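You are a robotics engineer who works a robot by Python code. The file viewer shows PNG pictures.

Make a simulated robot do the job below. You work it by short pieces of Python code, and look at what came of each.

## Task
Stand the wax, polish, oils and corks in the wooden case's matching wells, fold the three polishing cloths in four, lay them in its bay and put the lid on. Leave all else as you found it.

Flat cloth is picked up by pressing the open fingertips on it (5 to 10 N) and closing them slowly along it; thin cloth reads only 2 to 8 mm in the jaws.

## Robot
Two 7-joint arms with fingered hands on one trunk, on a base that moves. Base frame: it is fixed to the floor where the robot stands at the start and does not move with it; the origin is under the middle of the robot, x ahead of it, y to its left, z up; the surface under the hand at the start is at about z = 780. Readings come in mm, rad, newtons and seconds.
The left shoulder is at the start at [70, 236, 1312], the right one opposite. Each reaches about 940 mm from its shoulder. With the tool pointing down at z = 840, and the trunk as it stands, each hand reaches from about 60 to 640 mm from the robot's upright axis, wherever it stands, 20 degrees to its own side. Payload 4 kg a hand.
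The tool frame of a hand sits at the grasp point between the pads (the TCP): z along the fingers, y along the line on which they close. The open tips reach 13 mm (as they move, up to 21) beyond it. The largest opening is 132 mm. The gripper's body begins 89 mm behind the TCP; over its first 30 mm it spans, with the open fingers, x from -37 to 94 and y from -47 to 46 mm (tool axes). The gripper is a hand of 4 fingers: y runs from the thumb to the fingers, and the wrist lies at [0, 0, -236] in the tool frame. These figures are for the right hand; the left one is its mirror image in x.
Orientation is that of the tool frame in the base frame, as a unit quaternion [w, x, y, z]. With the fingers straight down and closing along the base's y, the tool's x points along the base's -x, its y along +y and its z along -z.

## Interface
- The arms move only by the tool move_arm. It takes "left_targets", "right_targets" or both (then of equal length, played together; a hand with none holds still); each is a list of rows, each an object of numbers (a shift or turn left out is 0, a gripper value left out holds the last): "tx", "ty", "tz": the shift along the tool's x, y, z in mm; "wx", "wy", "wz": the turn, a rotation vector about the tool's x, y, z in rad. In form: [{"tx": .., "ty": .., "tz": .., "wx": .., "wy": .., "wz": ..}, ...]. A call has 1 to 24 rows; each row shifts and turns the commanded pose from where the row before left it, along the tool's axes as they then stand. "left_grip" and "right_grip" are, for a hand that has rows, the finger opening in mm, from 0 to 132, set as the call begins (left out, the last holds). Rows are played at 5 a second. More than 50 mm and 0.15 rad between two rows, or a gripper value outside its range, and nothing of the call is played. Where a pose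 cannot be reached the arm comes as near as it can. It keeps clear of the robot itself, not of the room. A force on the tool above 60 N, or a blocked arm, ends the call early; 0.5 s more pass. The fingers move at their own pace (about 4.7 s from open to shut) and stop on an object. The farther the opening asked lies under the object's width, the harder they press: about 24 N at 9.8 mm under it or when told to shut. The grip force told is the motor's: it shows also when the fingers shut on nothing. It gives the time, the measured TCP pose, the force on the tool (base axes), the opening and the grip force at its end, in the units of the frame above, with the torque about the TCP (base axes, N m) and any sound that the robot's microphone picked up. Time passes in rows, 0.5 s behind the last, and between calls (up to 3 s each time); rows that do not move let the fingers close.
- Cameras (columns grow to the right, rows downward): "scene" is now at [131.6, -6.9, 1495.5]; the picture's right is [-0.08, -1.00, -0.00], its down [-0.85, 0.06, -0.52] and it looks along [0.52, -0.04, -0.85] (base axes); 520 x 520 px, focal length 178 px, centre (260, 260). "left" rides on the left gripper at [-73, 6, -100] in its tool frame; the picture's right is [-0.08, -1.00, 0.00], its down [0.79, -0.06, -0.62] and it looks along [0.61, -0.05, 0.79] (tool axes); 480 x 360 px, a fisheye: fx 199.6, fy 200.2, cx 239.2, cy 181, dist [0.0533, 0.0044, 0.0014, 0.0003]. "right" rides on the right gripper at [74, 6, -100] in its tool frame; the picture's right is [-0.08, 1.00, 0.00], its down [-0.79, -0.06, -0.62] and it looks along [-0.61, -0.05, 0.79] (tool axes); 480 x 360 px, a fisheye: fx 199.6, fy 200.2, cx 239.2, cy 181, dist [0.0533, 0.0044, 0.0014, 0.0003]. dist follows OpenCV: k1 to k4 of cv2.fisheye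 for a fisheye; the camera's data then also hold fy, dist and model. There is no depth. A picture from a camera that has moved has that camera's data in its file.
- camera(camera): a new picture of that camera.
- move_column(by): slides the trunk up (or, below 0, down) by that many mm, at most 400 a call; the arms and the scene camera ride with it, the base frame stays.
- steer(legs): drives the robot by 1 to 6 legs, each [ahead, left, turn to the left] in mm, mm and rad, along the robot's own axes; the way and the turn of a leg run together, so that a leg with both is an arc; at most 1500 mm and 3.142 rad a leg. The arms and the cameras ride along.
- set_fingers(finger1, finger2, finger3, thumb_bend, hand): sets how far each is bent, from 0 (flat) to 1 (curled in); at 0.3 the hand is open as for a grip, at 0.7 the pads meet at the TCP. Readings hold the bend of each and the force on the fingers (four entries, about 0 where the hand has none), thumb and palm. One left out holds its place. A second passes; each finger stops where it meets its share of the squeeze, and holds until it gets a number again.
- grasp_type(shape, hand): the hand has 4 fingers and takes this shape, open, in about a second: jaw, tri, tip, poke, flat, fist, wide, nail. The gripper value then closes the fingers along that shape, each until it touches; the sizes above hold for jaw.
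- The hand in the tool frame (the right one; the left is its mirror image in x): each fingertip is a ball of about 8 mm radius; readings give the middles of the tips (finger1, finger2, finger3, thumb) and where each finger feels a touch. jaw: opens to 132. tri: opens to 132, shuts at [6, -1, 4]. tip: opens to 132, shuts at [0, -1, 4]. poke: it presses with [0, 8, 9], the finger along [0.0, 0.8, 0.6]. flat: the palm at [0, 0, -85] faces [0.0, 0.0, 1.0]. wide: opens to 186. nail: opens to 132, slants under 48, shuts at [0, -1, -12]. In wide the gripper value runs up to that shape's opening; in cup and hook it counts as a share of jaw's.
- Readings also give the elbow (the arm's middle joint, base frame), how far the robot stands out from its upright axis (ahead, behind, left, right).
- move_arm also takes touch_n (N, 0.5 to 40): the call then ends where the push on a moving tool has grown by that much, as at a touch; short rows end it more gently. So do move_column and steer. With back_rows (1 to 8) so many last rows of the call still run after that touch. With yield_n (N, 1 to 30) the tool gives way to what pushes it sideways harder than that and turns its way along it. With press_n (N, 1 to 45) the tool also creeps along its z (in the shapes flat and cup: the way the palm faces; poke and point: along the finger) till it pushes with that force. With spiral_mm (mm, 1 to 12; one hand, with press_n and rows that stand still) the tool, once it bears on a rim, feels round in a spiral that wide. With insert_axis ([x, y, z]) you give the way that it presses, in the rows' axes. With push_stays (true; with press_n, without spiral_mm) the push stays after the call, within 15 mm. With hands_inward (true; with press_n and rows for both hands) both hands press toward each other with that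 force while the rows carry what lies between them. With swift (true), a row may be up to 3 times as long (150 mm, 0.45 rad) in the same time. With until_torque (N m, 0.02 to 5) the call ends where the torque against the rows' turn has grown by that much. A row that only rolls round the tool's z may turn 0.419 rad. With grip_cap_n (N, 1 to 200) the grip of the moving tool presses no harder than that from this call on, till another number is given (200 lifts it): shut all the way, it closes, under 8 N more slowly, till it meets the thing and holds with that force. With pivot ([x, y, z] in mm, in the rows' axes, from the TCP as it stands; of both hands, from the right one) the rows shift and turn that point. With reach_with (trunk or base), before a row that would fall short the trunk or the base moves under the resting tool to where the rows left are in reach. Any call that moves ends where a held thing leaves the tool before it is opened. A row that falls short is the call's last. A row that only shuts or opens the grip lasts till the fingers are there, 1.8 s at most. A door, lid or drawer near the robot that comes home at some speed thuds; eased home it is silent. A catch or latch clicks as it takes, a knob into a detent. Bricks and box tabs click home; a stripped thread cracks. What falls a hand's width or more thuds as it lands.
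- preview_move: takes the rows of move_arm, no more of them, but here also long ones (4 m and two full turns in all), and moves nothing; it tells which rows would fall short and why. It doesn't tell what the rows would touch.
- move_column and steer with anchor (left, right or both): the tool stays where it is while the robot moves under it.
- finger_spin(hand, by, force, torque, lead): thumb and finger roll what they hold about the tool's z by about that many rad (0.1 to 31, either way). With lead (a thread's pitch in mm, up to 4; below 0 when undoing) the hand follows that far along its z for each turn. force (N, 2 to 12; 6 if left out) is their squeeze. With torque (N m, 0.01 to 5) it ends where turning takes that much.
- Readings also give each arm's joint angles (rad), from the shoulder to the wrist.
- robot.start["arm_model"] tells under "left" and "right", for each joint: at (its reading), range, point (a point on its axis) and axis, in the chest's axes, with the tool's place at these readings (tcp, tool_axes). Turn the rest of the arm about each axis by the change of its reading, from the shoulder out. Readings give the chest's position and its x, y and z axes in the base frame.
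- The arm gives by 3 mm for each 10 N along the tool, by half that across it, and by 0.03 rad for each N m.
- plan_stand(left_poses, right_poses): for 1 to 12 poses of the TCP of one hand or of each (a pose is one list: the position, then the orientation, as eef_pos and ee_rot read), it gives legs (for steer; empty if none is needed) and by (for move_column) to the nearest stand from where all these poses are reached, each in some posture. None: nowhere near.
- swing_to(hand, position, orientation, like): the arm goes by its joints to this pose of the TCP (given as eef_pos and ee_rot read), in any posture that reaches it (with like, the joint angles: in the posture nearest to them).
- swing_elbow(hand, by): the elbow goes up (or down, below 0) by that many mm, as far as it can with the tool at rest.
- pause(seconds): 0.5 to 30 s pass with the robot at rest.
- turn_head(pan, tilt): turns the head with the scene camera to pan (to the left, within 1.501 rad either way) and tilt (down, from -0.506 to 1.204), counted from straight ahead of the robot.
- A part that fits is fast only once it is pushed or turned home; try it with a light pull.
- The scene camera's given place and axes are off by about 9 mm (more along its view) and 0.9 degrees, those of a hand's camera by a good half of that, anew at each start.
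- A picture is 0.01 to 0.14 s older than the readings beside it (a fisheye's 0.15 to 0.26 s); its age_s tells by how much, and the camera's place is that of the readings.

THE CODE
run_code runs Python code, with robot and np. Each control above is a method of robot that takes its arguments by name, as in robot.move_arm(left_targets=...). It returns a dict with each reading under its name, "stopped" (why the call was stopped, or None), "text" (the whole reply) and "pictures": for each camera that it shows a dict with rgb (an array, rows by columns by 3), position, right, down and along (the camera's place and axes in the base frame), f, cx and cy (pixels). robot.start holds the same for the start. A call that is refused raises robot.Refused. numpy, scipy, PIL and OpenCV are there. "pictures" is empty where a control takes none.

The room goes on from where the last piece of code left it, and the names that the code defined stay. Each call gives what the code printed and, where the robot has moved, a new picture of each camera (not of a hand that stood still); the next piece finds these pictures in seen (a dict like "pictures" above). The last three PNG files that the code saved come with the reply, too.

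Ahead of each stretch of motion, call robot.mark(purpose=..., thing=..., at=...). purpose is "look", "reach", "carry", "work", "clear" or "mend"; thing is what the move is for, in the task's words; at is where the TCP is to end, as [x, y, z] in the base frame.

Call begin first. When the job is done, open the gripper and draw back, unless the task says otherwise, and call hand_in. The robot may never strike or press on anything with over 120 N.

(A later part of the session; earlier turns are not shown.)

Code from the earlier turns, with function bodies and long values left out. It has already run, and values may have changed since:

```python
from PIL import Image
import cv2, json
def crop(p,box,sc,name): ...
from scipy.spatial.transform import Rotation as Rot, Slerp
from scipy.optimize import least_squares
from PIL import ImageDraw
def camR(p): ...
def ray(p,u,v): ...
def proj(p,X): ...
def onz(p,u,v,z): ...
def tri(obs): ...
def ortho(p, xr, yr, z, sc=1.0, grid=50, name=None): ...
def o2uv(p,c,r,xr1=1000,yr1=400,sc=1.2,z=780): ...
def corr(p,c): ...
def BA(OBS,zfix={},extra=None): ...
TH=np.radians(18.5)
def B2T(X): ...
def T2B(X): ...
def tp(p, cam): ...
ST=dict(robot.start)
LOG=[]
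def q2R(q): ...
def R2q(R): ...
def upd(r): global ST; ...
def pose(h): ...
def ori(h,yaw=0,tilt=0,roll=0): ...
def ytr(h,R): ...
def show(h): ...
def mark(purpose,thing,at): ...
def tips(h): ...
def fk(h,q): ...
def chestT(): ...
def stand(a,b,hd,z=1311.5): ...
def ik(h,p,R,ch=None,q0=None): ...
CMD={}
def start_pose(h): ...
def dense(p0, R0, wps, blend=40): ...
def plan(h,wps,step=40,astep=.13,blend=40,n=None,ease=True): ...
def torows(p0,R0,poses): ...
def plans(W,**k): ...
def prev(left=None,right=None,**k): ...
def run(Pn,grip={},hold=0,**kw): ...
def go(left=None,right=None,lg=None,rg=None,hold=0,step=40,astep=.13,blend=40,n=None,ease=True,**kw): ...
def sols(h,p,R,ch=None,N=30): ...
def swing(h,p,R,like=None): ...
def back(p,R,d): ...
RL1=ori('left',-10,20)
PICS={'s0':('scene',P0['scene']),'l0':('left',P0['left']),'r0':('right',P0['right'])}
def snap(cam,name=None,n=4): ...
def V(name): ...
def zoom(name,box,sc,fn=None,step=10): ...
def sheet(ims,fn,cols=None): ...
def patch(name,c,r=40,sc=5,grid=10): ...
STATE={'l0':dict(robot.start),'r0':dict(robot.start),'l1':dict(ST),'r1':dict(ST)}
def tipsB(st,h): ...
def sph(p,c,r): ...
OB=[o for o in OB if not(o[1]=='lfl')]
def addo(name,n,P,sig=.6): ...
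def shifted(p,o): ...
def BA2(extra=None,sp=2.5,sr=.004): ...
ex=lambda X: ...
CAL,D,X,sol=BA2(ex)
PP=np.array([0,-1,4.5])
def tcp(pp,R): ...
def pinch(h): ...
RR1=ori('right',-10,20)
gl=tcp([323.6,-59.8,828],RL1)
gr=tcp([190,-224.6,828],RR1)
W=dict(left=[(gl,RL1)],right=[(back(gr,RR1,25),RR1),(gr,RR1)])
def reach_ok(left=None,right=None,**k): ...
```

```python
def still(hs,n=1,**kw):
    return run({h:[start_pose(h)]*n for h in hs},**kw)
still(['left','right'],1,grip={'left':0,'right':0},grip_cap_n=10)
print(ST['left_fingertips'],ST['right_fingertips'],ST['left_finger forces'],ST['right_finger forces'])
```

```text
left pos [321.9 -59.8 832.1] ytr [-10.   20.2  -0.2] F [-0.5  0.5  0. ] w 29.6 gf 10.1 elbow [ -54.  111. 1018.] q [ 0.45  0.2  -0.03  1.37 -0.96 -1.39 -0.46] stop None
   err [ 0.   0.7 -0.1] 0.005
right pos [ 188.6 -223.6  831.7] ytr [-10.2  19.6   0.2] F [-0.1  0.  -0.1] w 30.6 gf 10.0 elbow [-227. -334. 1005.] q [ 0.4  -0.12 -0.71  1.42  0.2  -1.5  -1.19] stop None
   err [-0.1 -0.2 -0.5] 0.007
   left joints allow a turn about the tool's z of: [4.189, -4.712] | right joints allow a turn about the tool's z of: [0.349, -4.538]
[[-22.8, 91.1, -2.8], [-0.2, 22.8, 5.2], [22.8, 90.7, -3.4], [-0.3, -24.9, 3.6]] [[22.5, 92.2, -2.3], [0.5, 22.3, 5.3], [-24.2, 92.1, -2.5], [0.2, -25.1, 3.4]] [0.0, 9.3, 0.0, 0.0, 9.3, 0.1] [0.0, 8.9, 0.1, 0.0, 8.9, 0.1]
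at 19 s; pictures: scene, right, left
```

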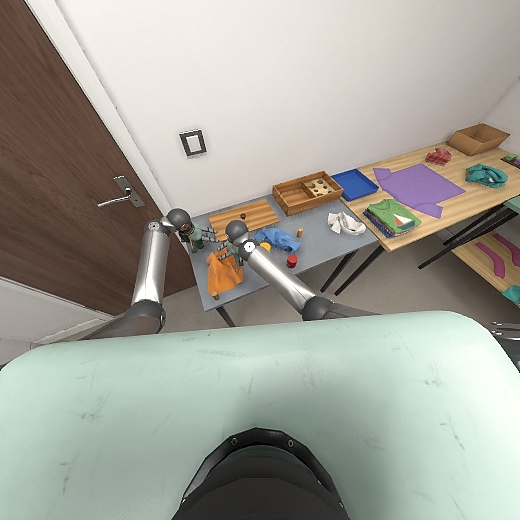

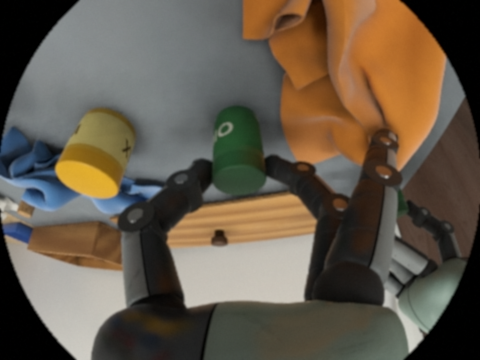

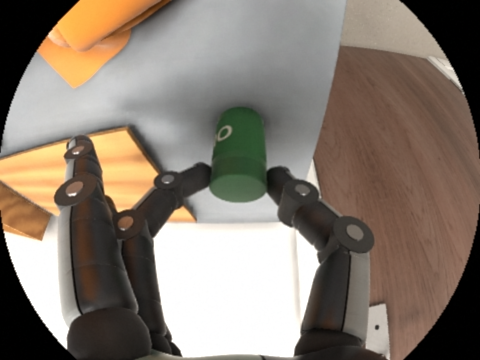

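```python
snap('left','l4');snap('right','r4'); STATE['l4']=STATE['r4']=dict(ST)
def toolview(name):
    h,p_=PICS[name]; st=STATE[name]; q=corr(p_,CAL[h]); R=q2R(st[h+'_ee_rot'])
    q['position']=R.inv().apply(q['position']-np.array(st[h+'_eef_pos']))
    for k in ['right','down','along']: q[k]=R.inv().apply(q[k])
    return q
def toolplane(name,x=0,yr=(-110,120),zr=(-80,80),sc=5):
    q=toolview(name); ys=np.arange(yr[0],yr[1],1/sc); zs=np.arange(zr[0],zr[1],1/sc)
    Z,Y=np.meshgrid(zs,ys,indexing='ij'); uv=proj(q,np.stack([np.full_like(Z,x),Y,Z],-1)).astype(np.float32)
    I=Image.fromarray(cv2.remap(q['rgb'],uv[...,0],uv[...,1],cv2.INTER_CUBIC)); d=ImageDraw.Draw(I,'RGBA')
    for y in range(-(-yr[0]//10)*10,yr[1],10): c=(y-yr[0])*sc; d.line([(c,0),(c,I.height)],fill=(255,255,255,60)); d.text((c+1,1),str(y),fill='red')
    for z in range(-(-zr[0]//10)*10,zr[1],10): c=(z-zr[0])*sc; d.line([(0,c),(I.width,c)],fill=(255,255,255,60)); d.text((1,c+1),str(z),fill='red')
    return I
toolplane('l4').save('a.png')
HOLD={}
for h in ['left','right']:
    p_,R=pose(h); HOLD[h]=R.inv().apply(np.r_[pinch(h)[:2],781]-p_)
print(HOLD)
# stand for the case
for st in [stand(-230,-560,-18.5),stand(-230,-600,-18.5),stand(-250,-620,-18.5),stand(-250,-620,-25)]:
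  print(st[0])
  for h,p_,y in [('left',(372,-853,845),-30),('left',(427,-788,845),-25),('left',(482,-788,845),-25),('left',(33,-63,830),20),('left',(159,-339,830),0),('right',(483,-853,845),10),('right',(183,-543,830),10),('right',(53,-427,830),10)]:
    q,e,pt=ik(h,p_,ori(h,y,20),st); print(' ',h,p_,round(e,1),q.round(2),(st[1].T@(pt[3]-st[0])).round(0))
```

```text
{'left': array([-16.179,  -1.185,  48.492]), 'right': array([15.612, -1.141, 48.257])}
[-230.  -560.  1311.5]
  left (372, -853, 845) 0.0 [ 0.77 -0.18 -0.64  0.91 -0.6  -1.27 -0.53] [ 319.  155. -225.]
  left (427, -788, 845) 0.0 [ 0.76 -0.08 -0.54  0.94 -0.63 -1.27 -0.54] [ 324.  192. -229.]
  left (482, -788, 845) 0.0 [ 0.93 -0.14 -0.5   0.6  -0.47 -1.12 -0.75] [ 356.  174. -181.]
  left (33, -63, 830) 0.0 [-0.78  0.03  1.29  2.13 -1.45 -0.7  -0.37] [-170.  277. -254.]
  left (159, -339, 830) 0.0 [-0.52  0.66  0.16  2.37 -1.45 -1.12  0.56] [ -42.  454. -251.]
  right (483, -853, 845) 0.0 [ 0.91 -0.16 -0.11  0.56 -0.23 -1.14 -1.65] [ 355. -176. -184.]
  right (183, -543, 830) 0.0 [ 0.23 -0.   -1.11  1.76  0.18 -1.58 -1.11] [ 158. -206. -334.]
  right (53, -427, 830) 0.0 [ 0.34 -0.09 -1.64  1.77  0.28 -1.69 -0.68] [ 180. -174. -323.]
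[-230.  -600.  1311.5]
  left (372, -853, 845) 0.0 [ 0.68 -0.1  -0.57  1.08 -0.71 -1.33 -0.49] [ 303.  183. -249.]
  left (427, -788, 845) 0.0 [ 0.68 -0.02 -0.46  1.08 -0.73 -1.32 -0.52] [ 307.  216. -250.]
  left (482, -788, 845) 0.0 [ 0.84 -0.04 -0.46  0.8  -0.61 -1.19 -0.67] [ 342.  208. -210.]
  left (33, -63, 830) 0.0 [-0.78  0.11  1.34  2.01 -1.45 -0.65 -0.42] [-168.  303. -250.]
  left (159, -339, 830) 0.0 [-0.61  0.45  0.44  2.36 -1.45 -1.06  0.24] [ -87.  401. -267.]
  right (483, -853, 845) 0.0 [ 0.88 -0.2  -0.17  0.6  -0.21 -1.16 -1.6 ] [ 347. -159. -190.]
  right (183, -543, 830) 0.0 [ 0.27 -0.07 -1.2   1.67  0.21 -1.58 -1.06] [ 170. -180. -328.]
  right (53, -427, 830) 0.0 [ 0.34 -0.2  -1.67  1.64  0.32 -1.68 -0.69] [ 174. -136. -316.]
[-250.  -620.  1311.5]
  left (372, -853, 845) 0.0 [ 0.69 -0.08 -0.53  1.07 -0.73 -1.32 -0.52] [ 305.  194. -249.]
  left (427, -788, 845) 0.0 [ 0.7   0.01 -0.42  1.06 -0.74 -1.3  -0.56] [ 312.  226. -246.]
  left (482, -788, 845) 0.0 [ 0.86 -0.02 -0.43  0.76 -0.6  -1.16 -0.73] [ 348.  217. -203.]
  left (33, -63, 830) 0.0 [-0.75  0.19  1.33  1.94 -1.45 -0.66 -0.41] [-158.  331. -251.]
  left (159, -339, 830) 0.0 [-0.59  0.49  0.48  2.3  -1.45 -1.    0.22] [ -77.  414. -264.]
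  right (483, -853, 845) 0.7 [ 1.1  -0.29 -0.06  0.18 -0.01 -0.96 -1.78] [ 376. -133. -121.]
  right (183, -543, 830) 0.0 [ 0.3  -0.15 -1.18  1.57  0.21 -1.55 -1.07] [ 177. -153. -320.]
  right (53, -427, 830) 0.0 [ 0.32 -0.27 -1.63  1.54  0.33 -1.64 -0.74] [ 168. -112. -309.]
[-250.  -620.  1311.5]
  left (372, -853, 845) 0.0 [ 0.6   0.01 -0.4   1.21 -0.81 -1.38 -0.46] [ 287.  228. -269.]
  left (427, -788, 845) 0.0 [ 0.61  0.09 -0.28  1.2  -0.83 -1.36 -0.5 ] [ 289.  259. -266.]
  left (482, -788, 845) 0.0 [ 0.76  0.1  -0.32  0.95 -0.71 -1.23 -0.63] [ 326.  263. -230.]
  left (33, -63, 830) 0.0 [-0.78  0.09  1.47  1.89 -1.45 -0.62 -0.48] [-173.  299. -247.]
  left (159, -339, 830) 0.0 [-0.68  0.3   0.71  2.33 -1.45 -0.98  0.06] [-121.  357. -269.]
  right (483, -853, 845) 20.1 [ 1.08 -0.38 -0.15  0.19 -0.05 -0.9  -1.74] [ 363. -101. -122.]
  right (183, -543, 830) 0.0 [ 0.29 -0.23 -1.22  1.49  0.18 -1.52 -1.11] [ 171. -127. -314.]
  right (53, -427, 830) 0.0 [ 0.29 -0.32 -1.67  1.49  0.31 -1.61 -0.79] [ 154.  -96. -307.]
at 19 s; pictures: a.png
```

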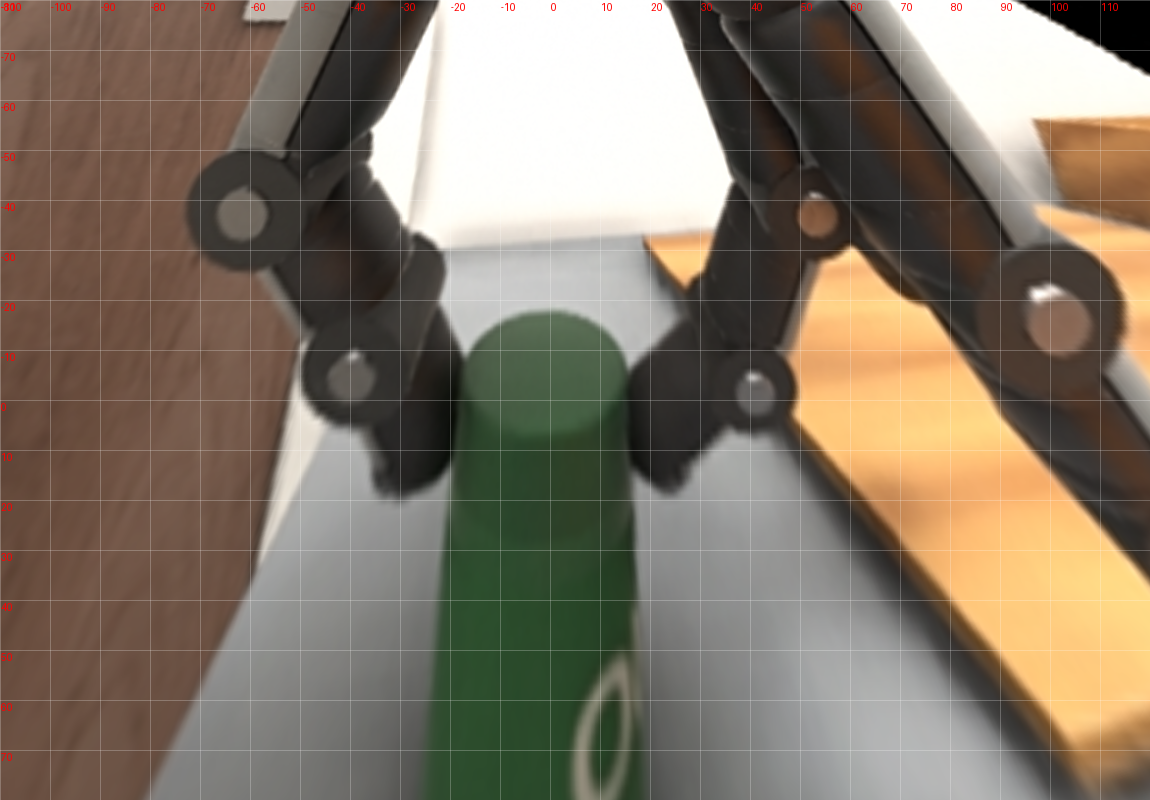

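```python
RL2=ori('left',-25,20); RR2=ori('right',0,20)
pl,_=start_pose('left'); pr,_=start_pose('right')
W=dict(left=[(pl+[0,0,70],RL1),(np.array([170,-70,935]),RL2)],right=[(pr+[0,0,70],RR1),(np.array([255,-385,935]),RR2)])
if reach_ok(**W):
    mark('carry','oils',[414,-858,935])
    go(**W)
```

```text
left pos [169.8 -69.  934.8] ytr [-25.   20.1  -0.1] F [-0.2  0.9 -0.6] w 29.6 gf 10.7 elbow [  69.  256. 1278.] q [ 1.45  0.86 -1.68  2.08 -1.25 -0.48  1.04] stop None
   err [-0.2  1.  -0.2] 0.003
right pos [ 255.2 -384.9  934.5] ytr [-0.3 20.   0.1] F [-0.1  0.3 -0.7] w 30.5 gf 10.0 elbow [-169. -354. 1043.] q [ 0.58 -0.16 -0.17  1.38 -0.04 -1.64 -1.62] stop None
   err [ 0.2  0.1 -0.5] 0.005
   left joints allow a turn about the tool's z of: [4.189, -1.92] | right joints allow a turn about the tool's z of: [2.967, -2.793]
at 24 s; pictures: scene, right, left
```

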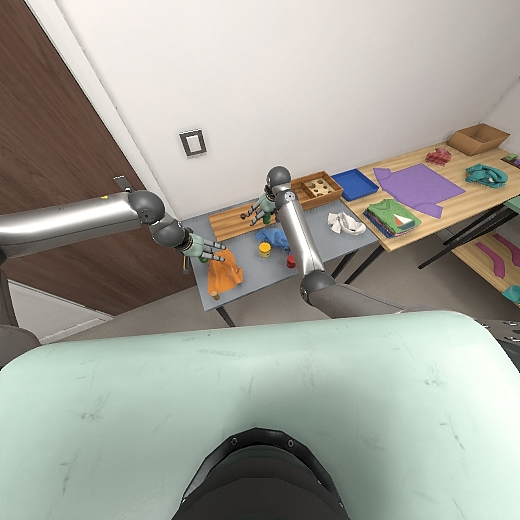

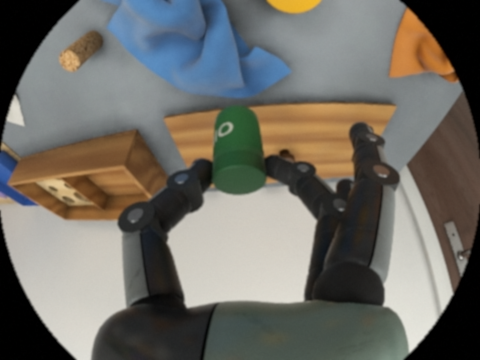

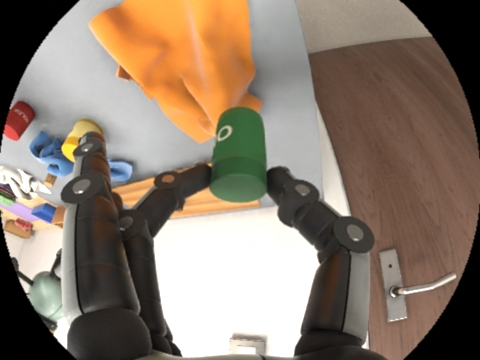

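```python
snap('right','r5'); snap('left','l5'); STATE['r5']=STATE['l5']=dict(ST)
def baseT():
    x,y,h=ST['robot x, y, heading']; return B2T([x,y,0])[:2],np.degrees(h-TH)
def drive(a,b,hd=None,**kw):
    (a0,b0),h0=baseT(); hd=h0 if hd is None else hd
    dth=np.radians(hd-h0); d=Rot.from_euler('z',-h0,degrees=True).apply([a-a0,b-b0,0])[:2]
    if abs(dth)>1e-3:
        M=np.array([[np.sin(dth),-(1-np.cos(dth))],[1-np.cos(dth),np.sin(dth)]])/dth; d=np.linalg.solve(M,d)
    r=upd(robot.steer(legs=[[float(d[0]),float(d[1]),float(dth)]],**kw)); CMD.clear()
    print('base',baseT(),r['stopped']); show('left'); show('right'); return r
r=drive(-225,-570)
print(r['text'][-600:])
snap('right','r6'); snap('left','l6'); snap('scene','s6'); STATE['r6']=STATE['l6']=dict(ST)
ortho(V('r6'),(300,560),(-930,-530),809,3,50,'a.png')
ortho(V('s6'),(-100,650),(-1000,100),780,1.1,name='b.png')
```

```text
base (array([-224.822, -570.758]), np.float64(-18.557295779513083)) None
left pos [ 331.4 -545.1  935. ] ytr [-25.2  20.   -0.1] F [-0.4  0.7 -0.4] w 29.6 gf 10.6 elbow [ 232. -219. 1278.] q [ 1.45  0.86 -1.68  2.08 -1.25 -0.48  1.04] stop None
right pos [ 415.7 -861.   934.6] ytr [-0.5 20.   0.1] F [-0.2  0.1 -1.2] w 30.5 gf 10.7 elbow [  -9. -828. 1043.] q [ 0.58 -0.16 -0.18  1.38 -0.04 -1.64 -1.62] stop None
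t_finger forces: [0.0, 8.8, 0.0, 0.0, 8.8, 0.0]
right_fingertips: [[22.7, 79.9, 2.7], [0.5, 22.3, 5.3], [-22.7, 80.4, 3.3], [0.2, -25.1, 3.4]]
right_touch: [-, [-0.9, 16.5, 4.7], -, [1.3, -18.3, 4.1]]
right_joint angles: [0.583, -0.161, -0.175, 1.384, -0.044, -1.635, -1.62]
right_elbow: [586.9, -573.8, 1043.0]
trunk travel left (down, up): [-791.0, 149.0]
robot x, y, heading: [300.9, -398.6, -0.001]
stands out: [720.0, 290.0, 550.0, 300.0]
chest position: [308.2, -397.4, 1311.3]
chest axes: [[1.0, -0.0027, -0.0038], [0.0027, 1.0, -0.0009], [0.0039, 0.0009, 1.0]]
head pan, tilt: [-0.075, 1.014]
at 27 s; pictures: scene, right, left, a.png, b.png
```

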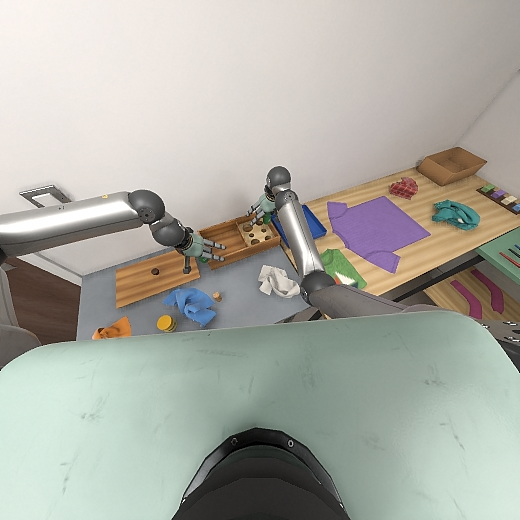

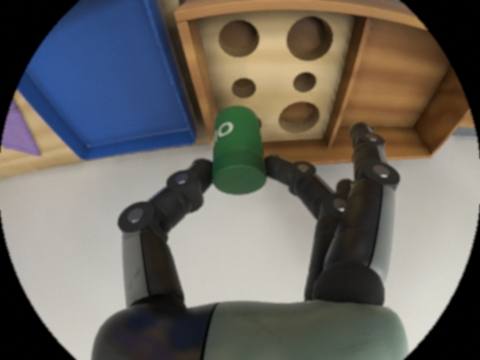

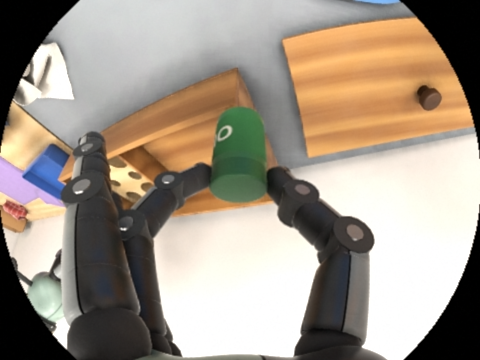

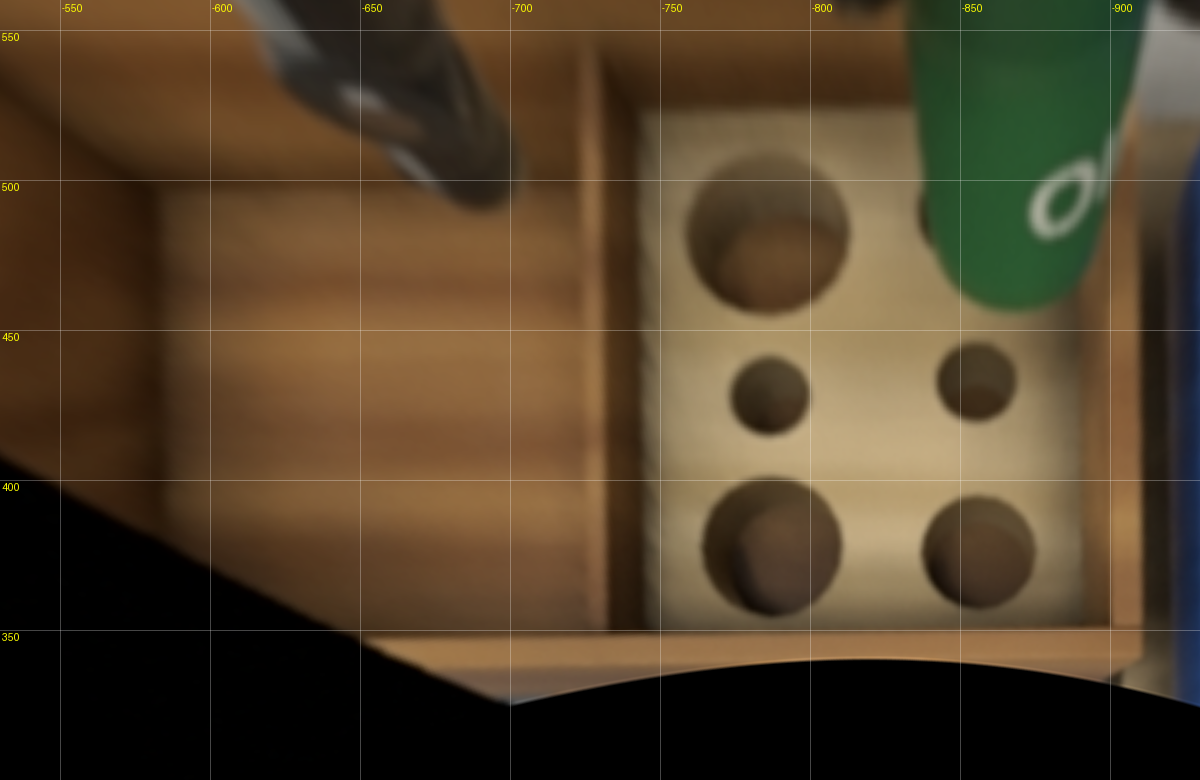

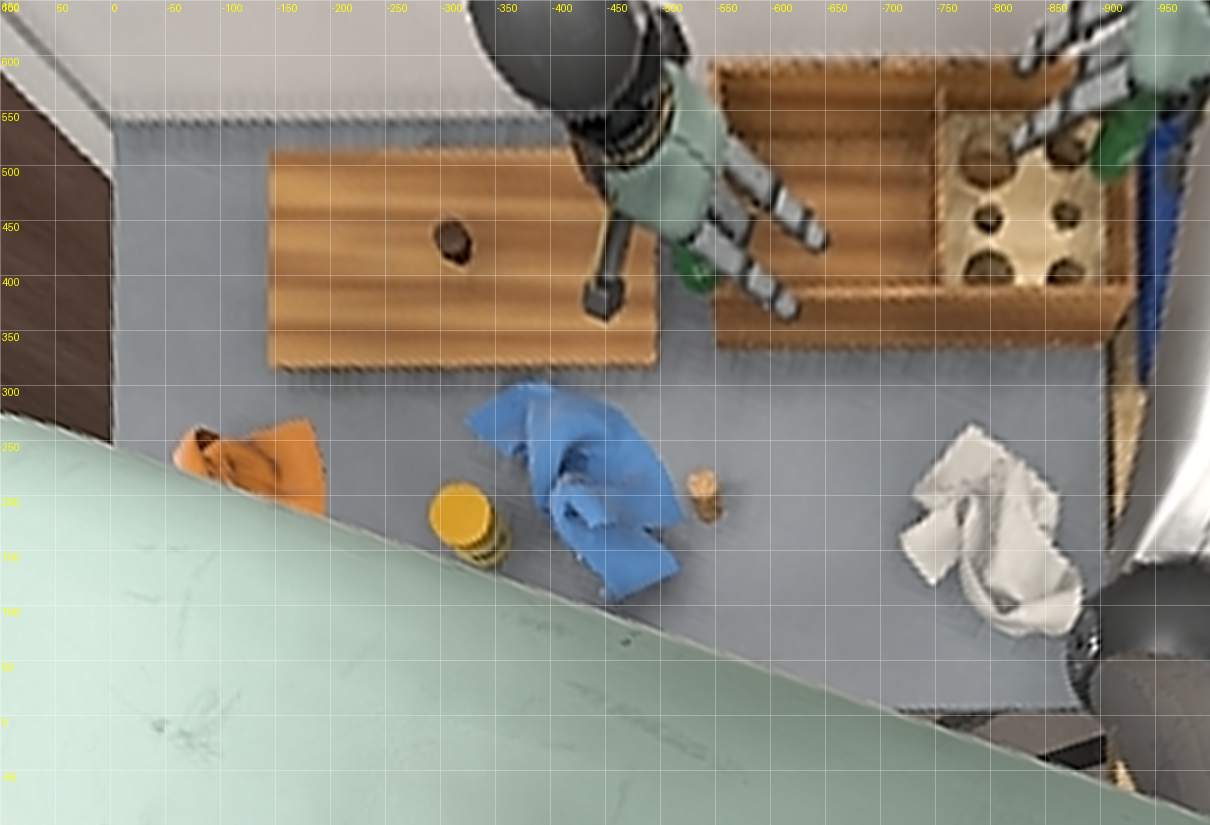

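```python
for r_ in LOG[-4:]: print(r_['left_bend'],r_['right_bend'],r_['left_fingertips'][0],r_['right_fingertips'][0])
sheet([ortho(V(n),(330,540),(-910,-730),809,3,10) for n in ['r6','s6','r5','l6']],'a.png',2)
sheet([ortho(V(n),(310,560),(-920,-530),848,1.6,20) for n in ['r6','s6','r5','l6']],'b.png',2)
```

```text
[0.02, 0.52, 0.02, 0.52] [0.02, 0.53, 0.02, 0.52] [-22.5, 99.9, -10.0] [22.9, 100.7, -10.5]
[0.12, 0.62, 0.13, 0.6] [0.12, 0.62, 0.12, 0.6] [-22.8, 91.1, -2.8] [22.5, 92.2, -2.3]
[0.16, 0.62, 0.15, 0.6] [0.24, 0.62, 0.24, 0.6] [-22.4, 86.8, 0.1] [22.7, 79.9, 2.7]
[0.16, 0.62, 0.15, 0.6] [0.24, 0.62, 0.24, 0.6] [-22.4, 86.8, 0.1] [22.7, 79.9, 2.7]
at 27 s; pictures: a.png, b.png
```

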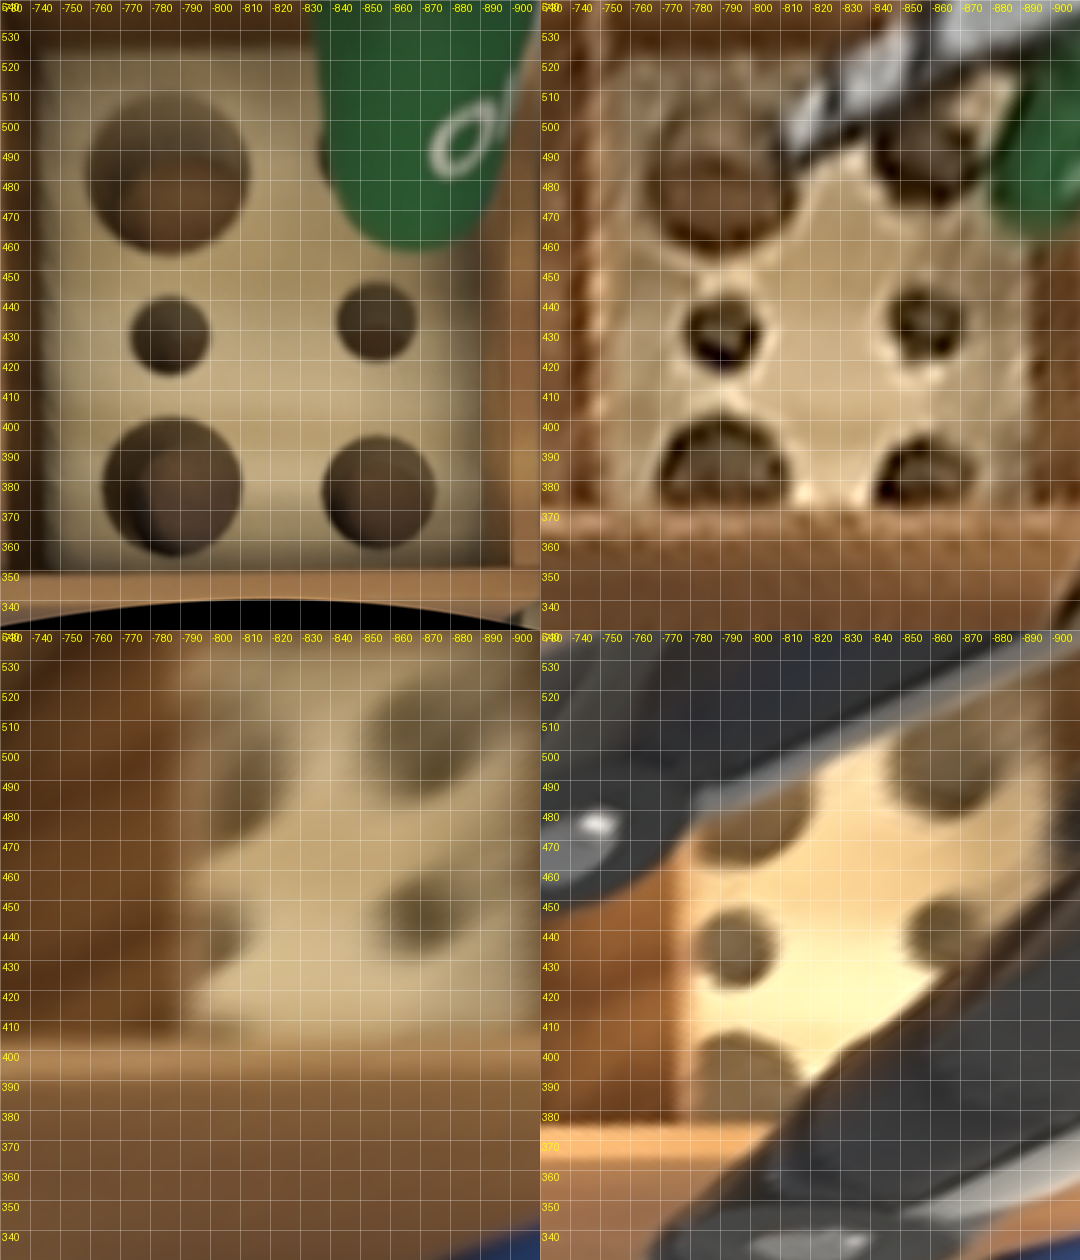

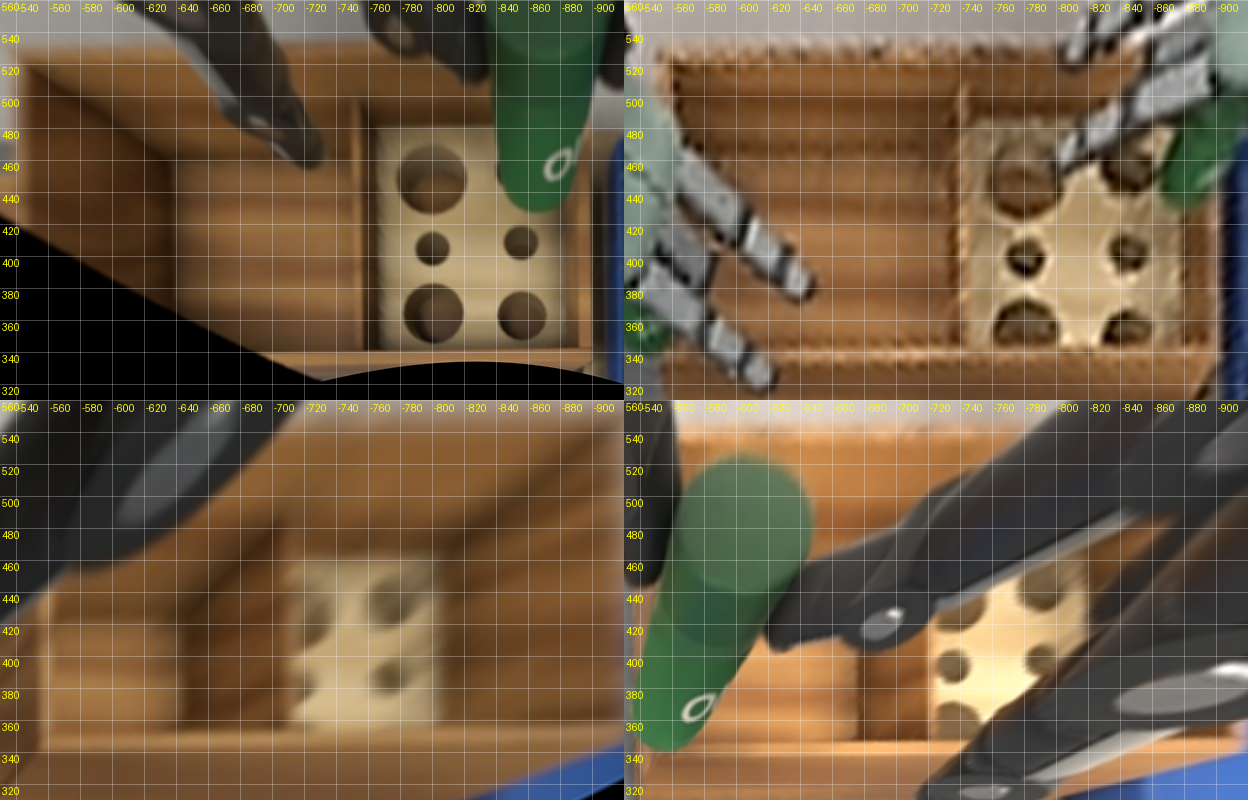

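```python
for n,P in dict(wcL=(428,-786.7),wcR=(432.7,-855.5),wwax=(482.5,-786)).items(): addo('r6',n,(*P,809),.4)
for n,P in dict(wcL=(429,-791),wcR=(432,-859),woF=(490,-858),wwax=(483,-791)).items(): addo('s6',n,(*P,809),.5)
for n,P in dict(wcR=(446,-871),woF=(504,-870)).items(): addo('r5',n,(*P,809),.6)
for n,P in dict(wcL=(434,-795),wcR=(439,-865),woF=(497,-865)).items(): addo('l6',n,(*P,809),.6)
addo('r6','woF',(489.5,-855,809),.8)
sheet([patch('l6',(308,-495,790)),patch('s6',(308,-495,790)),patch('r5',(308,-495,790)),patch('l6',(505,-495,790)),patch('l6',(337,-555,848)),patch('r5',(337,-555,848)),patch('r5',(183,-544,836)),patch('s6',(183,-544,836)),patch('s6',(159,-338,836)),patch('r5',(309,-148,790)),patch('s6',(309,-148,790)),patch('r6',(337,-900,848))],'a.png',3)
```

```text
at 27 s; pictures: a.png
```

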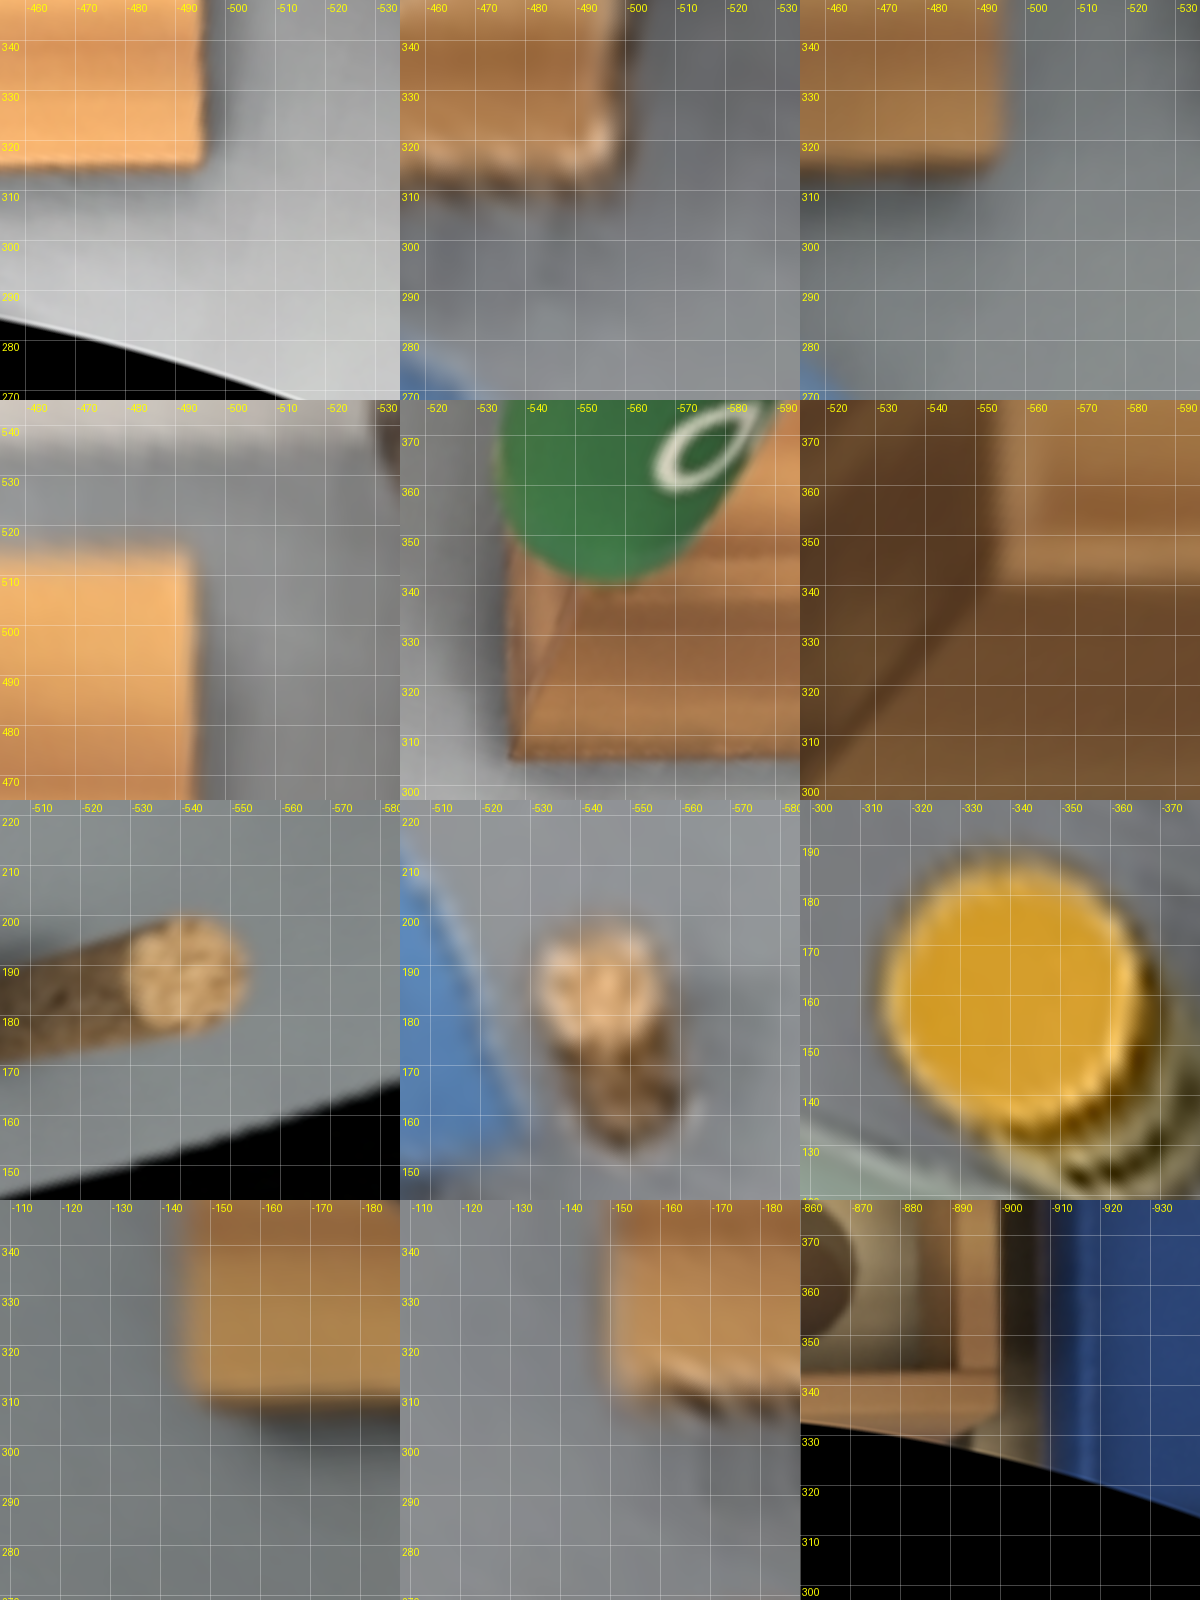

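```python
addo('l6','lnr',(315,-496,790),.5); addo('s6','lnr',(314,-497,790),.6); addo('r5','lnr',(316,-495,790),.5)
addo('l6','cnlt',(337,-541.5,848),2.5); addo('r5','cnlt',(341,-554,848),.6); addo('r5','corkB',(188,-541.5,836),.5); addo('s6','corkB',(186,-544,836),.5)
addo('s6','wax',(160,-340,836),.4); addo('r5','lnl',(311,-145.5,790),.6); addo('s6','lnl',(311,-149,790),.6); addo('r6','cnrt',(334.5,-900,848),.5); addo('l6','cnlb',(305,-537,848),.6)
OB=[o for o in OB if not(o[0]=='l6' and o[1]=='cnlt')]
ex2=lambda X: ex(X)+[(X['wcL'][2]-X[k][2])/.3 for k in ['wcR','wwax','woF']]
CAL,D,X,sol=BA2(ex2); print(CAL,sol.cost); print({k:v.round(3) for k,v in D.items()})
for n in X: print(n,X[n].round(1))
zw=X['wcL'][2]-D['r6'][2]
old=dict(wcL=(428,-786.7),wcR=(432.7,-855.5),wwax=(482.5,-786))
for n in ['wcL','wcR','wwax','woF']:
    uv=[o[2] for o in OB if o[0]=='r6' and o[1]==n][0]; print(n,onz(V('r6'),*uv,zw))
def circ(c,r,ax=(0,0,1),n=48):
    ax=np.array(ax,float); ax/=np.linalg.norm(ax); e1=np.cross(ax,[0.3,1,0.1]); e1/=np.linalg.norm(e1); e2=np.cross(ax,e1); t=np.linspace(0,2*np.pi,n)[:,None]
    return np.array(c)+r*(np.cos(t)*e1+np.sin(t)*e2)
def overlay(name,curves,box,sc,fn=None):
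    im=zoom(name,box,sc); d=ImageDraw.Draw(im)
    for C,col in curves: d.line([tuple(x) for x in (proj(V(name),C)-box[:2]+.5)*sc],fill=col)
    if fn: im.save(fn)
    return im
ims=[]
for h,n in [('right','r6'),('left','l6')]:
    p_,R=pose(h); b=p_+R.apply(HOLD[h])
    ims.append(overlay(n,[(circ(b,17),'red'),(circ(b+[0,0,56],17),'cyan')],(190,90,290,215),6))
sheet(ims,'a.png')
```

```text
{'scene': array([ -0.959,   4.462, -18.927,  -0.012,  -0.005,   0.008]), 'left': array([ 1.763, -3.834,  6.371,  0.004,  0.005,  0.005]), 'right': array([-0.959,  1.648, -4.925, -0.002,  0.001, -0.001])} 27.9038760920067
{'l0': array([-0.815,  0.699, -0.952,  0.001, -0.001,  0.002]), 'l1': array([ 1.702, -0.316, -1.137,  0.002, -0.001,  0.001]), 'l6': array([-2.04 , -0.044,  0.244,  0.   ,  0.001, -0.001]), 'r0': array([ 2.732,  2.857,  1.938,  0.002, -0.003,  0.004]), 'r1': array([ 0.597, -2.695, -0.863, -0.   ,  0.   , -0.002]), 'r5': array([-1.617, -1.218, -0.586,  0.001,  0.002, -0.004]), 'r6': array([ 1.117, -0.249,  0.605, -0.   , -0.001,  0.   ]), 's0': array([-0.191,  0.045,  0.099,  0.   ,  0.   , -0.001]), 's6': array([-0.076,  0.11 ,  0.059, -0.   , -0.   ,  0.001])}
cflt [ 524.  -550.5  848.3]
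cfrt [ 534.7 -900.2  848.5]
cnlb [ 332.5 -551.4  779.8]
cnlt [ 336.8 -554.3  848.5]
cnrt [ 335.7 -900.2  848.8]
corkA [ 32.3 -62.8 834.8]
corkB [ 185.5 -543.3  834.5]
lfl [ 505.3 -145.3  789.8]
lnl [ 310.1 -147.3  789.7]
lnr [ 312.4 -495.9  789.8]
oilA [325.6 -60.  836.4]
oilB [ 190.4 -227.8  836.4]
pol [  53.3 -427.4  833. ]
tc [  0.1   0.2 779.7]
wax [ 159.5 -338.2  835.3]
wcL [ 426.9 -788.3  813.6]
wcR [ 431.4 -855.8  813.6]
woF [ 487.4 -855.2  813.6]
wwax [ 480.3 -787.7  813.6]
wcL [ 425.641 -788.092  813.027]
wcR [ 430.178 -855.5    813.027]
wwax [ 479.004 -787.456  813.027]
woF [ 485.78  -855.047  813.027]
at 27 s; pictures: a.png
```

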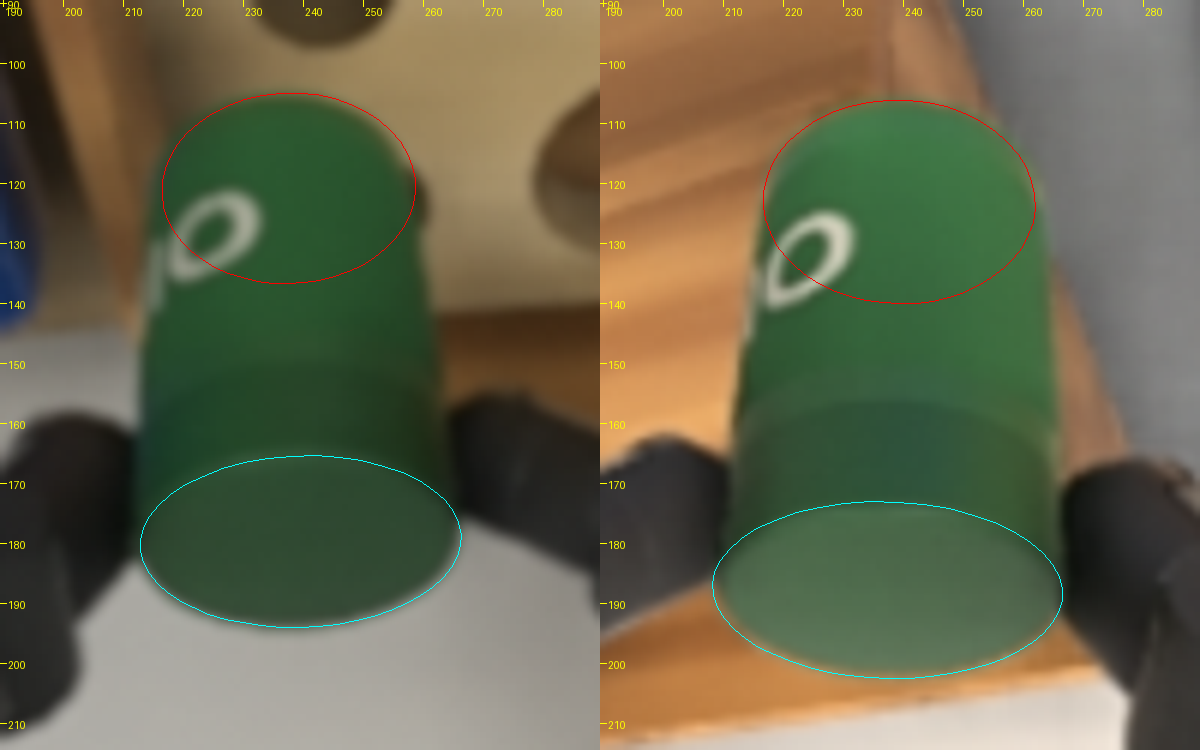

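```python
HOLD['right']=HOLD['right']+[0,-1.0,0]
def at_bottom(h,b,R): return np.array(b,float)-R.apply(HOLD[h])
RR3=ori('right',5,20)
t=at_bottom('right',[485.8,-855,821],RR3)
W=dict(right=[(t+[-8,0,35],RR3),(t,RR3)])
if reach_ok(**W):
    mark('carry','oil',t+[0,0,-18]); go(**W,step=25)
    snap('right','r7'); STATE['r7']=dict(ST)
    p_,R=pose('right'); b=p_+R.apply(HOLD['right']); print(b)
    ortho(V('r7'),(380,540),(-910,-740),813,5,10,'a.png')
    overlay('r7',[(circ(b,16.8),'red'),(circ([b[0],b[1],813],18.4),'cyan')],(170,40,330,215),5,'b.png')
```

```text
right pos [ 484.4 -852.7  871.6] ytr [ 5.  20.   0.1] F [ 0.   0.1 -0.7] w 30.5 gf 9.8 elbow [  41. -833. 1094.] q [ 0.79 -0.2  -0.13  0.86 -0.09 -1.32 -1.67] stop None
   err [ 0.6  0.4 -0.1] 0.002
   right joints allow a turn about the tool's z of: [1.047, -3.84]
[ 486.403 -854.574  820.912]
at 29 s; pictures: scene, right, a.png, b.png
```

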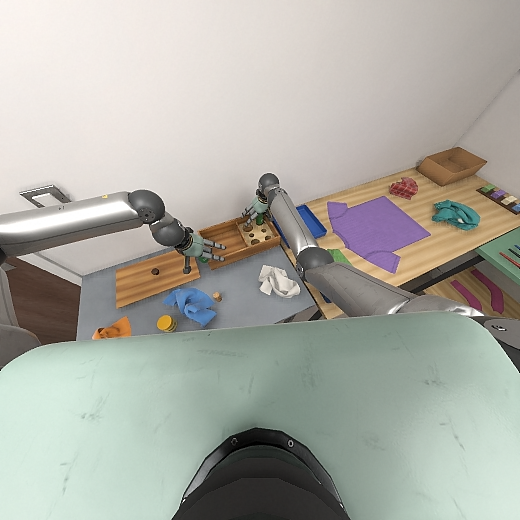

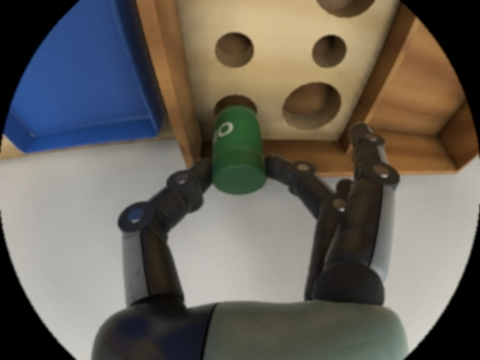

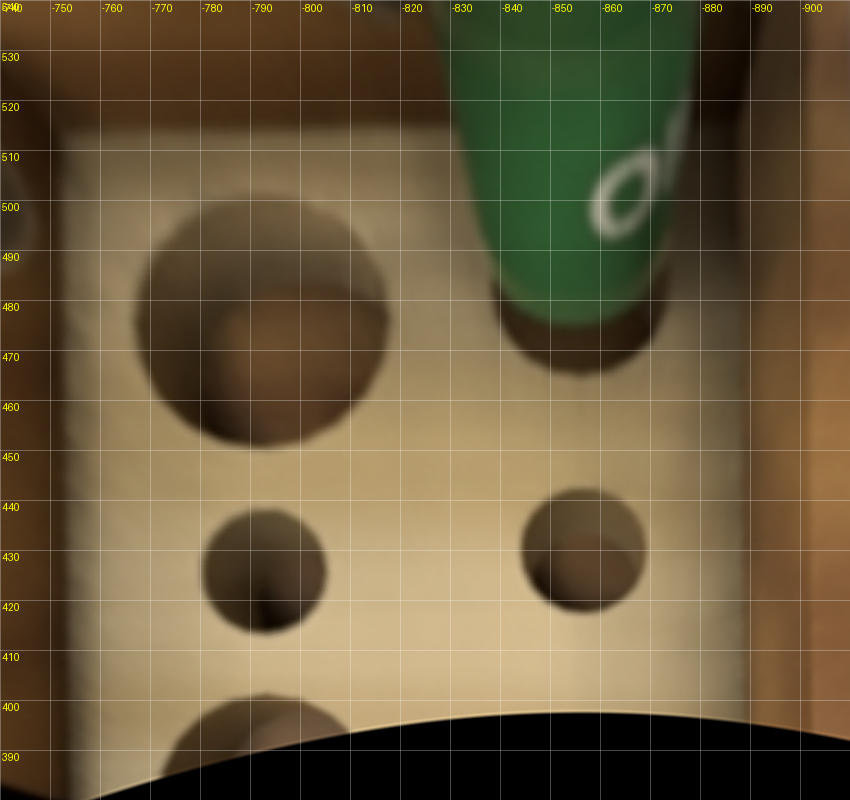

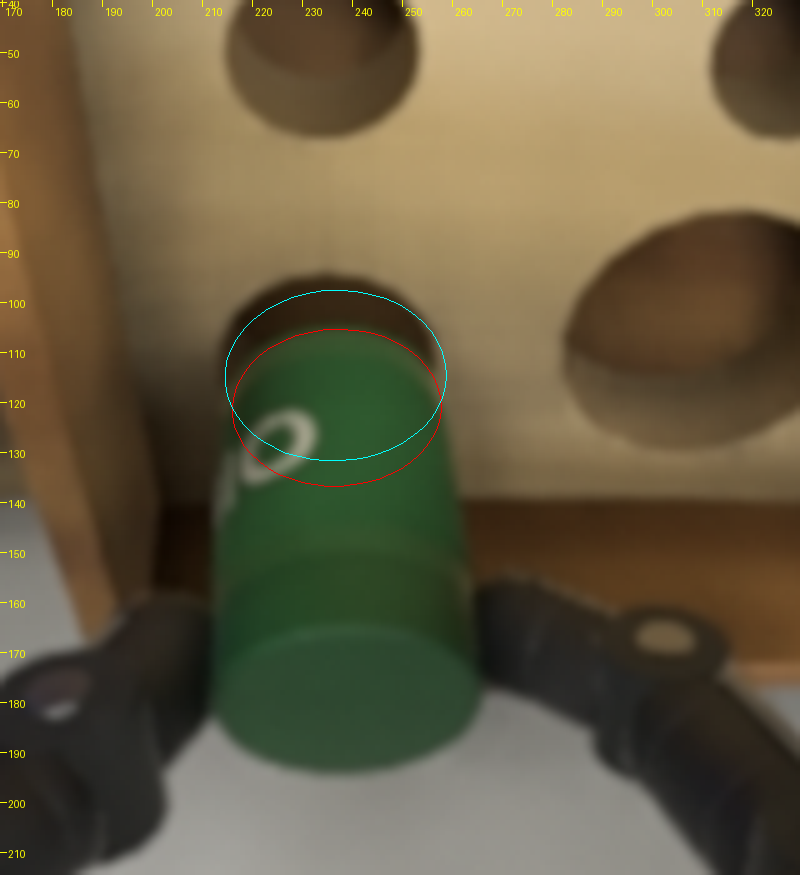

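```python
from scipy.ndimage import map_coordinates, gaussian_filter1d
def fitcirc(name,c,r,z,sign=1,arc=(0,360),w=4,chan=None,it=3,fixr=False):
    q=V(name) if isinstance(name,str) else name
    g=q['rgb'].astype(float); g=g.mean(2) if chan is None else g@np.array(chan,float)
    c=np.array(c[:2],float)
    for k in range(it):
        th=np.radians(np.linspace(arc[0],arc[1],72)); rr=np.linspace(r-w,r+w,41)
        P=np.stack([c[0]+np.cos(th)[:,None]*rr,c[1]+np.sin(th)[:,None]*rr,np.full((72,41),z)],-1); uv=proj(q,P)
        ok=(uv[...,0].min(1)>2)&(uv[...,0].max(1)<g.shape[1]-3)&(uv[...,1].min(1)>2)&(uv[...,1].max(1)<g.shape[0]-3)
        I=map_coordinates(g,[uv[...,1],uv[...,0]],order=3,mode='nearest'); G=gaussian_filter1d(I,2,axis=1,order=1)*sign
        j=G.argmax(1); wt=np.sqrt(np.maximum(G.max(1),0))*ok*(j>0)*(j<40); wt/=wt.max(); pts=P[np.arange(72),j,:2]
        s=least_squares(lambda x:np.r_[wt*(np.linalg.norm(pts-x[:2],axis=1)-x[2]),(100 if fixr else 0)*(x[2]-r)],[*c,r],loss='soft_l1',f_scale=.2)
        c=s.x[:2]; r=s.x[2]; w=max(2,w*.7)
    return np.r_[c,r,np.sqrt(np.mean(s.fun**2))]
W6={n:fitcirc('r6',c,r,813) for n,(c,r) in dict(wcL=((425.6,-788),13),wcR=((430,-855.5),13),wwax=((479,-787.5),26.5),wpol=((376.5,-788.7),23),woN=((374.5,-856),18.5)).items()}
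W7={n:fitcirc('r7',c,r,813,arc=a) for n,(c,r,a) in dict(wcL=((426,-793),12.5,(0,360)),wcR=((430,-856.7),12.5,(0,360)),wwax=((476,-792.5),25.5,(0,360)),woF=((483,-856),17.5,(95,265))).items()}
for n in W6: print(n,W6[n],W7.get(n))
print(W7['woF']); print(V('r6')['position'],V('r7')['position'],ST['chest position'],ST['chest axes'])
snap('left','l7'); snap('scene','s7'); STATE['l7']=dict(ST)
p_,R=pose('right'); b=p_+R.apply(HOLD['right'])
sheet([zoom('l7',(80,140,180,220),6),zoom('s7',(225,190,300,250),8)],'a.png')
```

```text
wcL [ 425.751 -787.938   12.791    0.102] [ 425.81  -792.796   12.357    0.068]
wcR [ 430.301 -855.353   12.915    0.082] [ 429.996 -856.65    12.444    0.051]
wwax [ 478.653 -787.281   26.556    0.143] [ 475.869 -792.32    25.279    0.089]
wpol [ 376.589 -788.529   22.81     0.124] None
woN [ 374.713 -856.078   18.47     0.091] None
[ 482.619 -855.987   17.488    0.076]
[ 309.695 -855.508 1006.778] [ 378.435 -857.707  943.576] [308.6, -397.1, 1311.4] [[1.0, -0.0026, -0.0041], [0.0026, 1.0, -0.0011], [0.0041, 0.0011, 1.0]]
at 29 s; pictures: a.png
```

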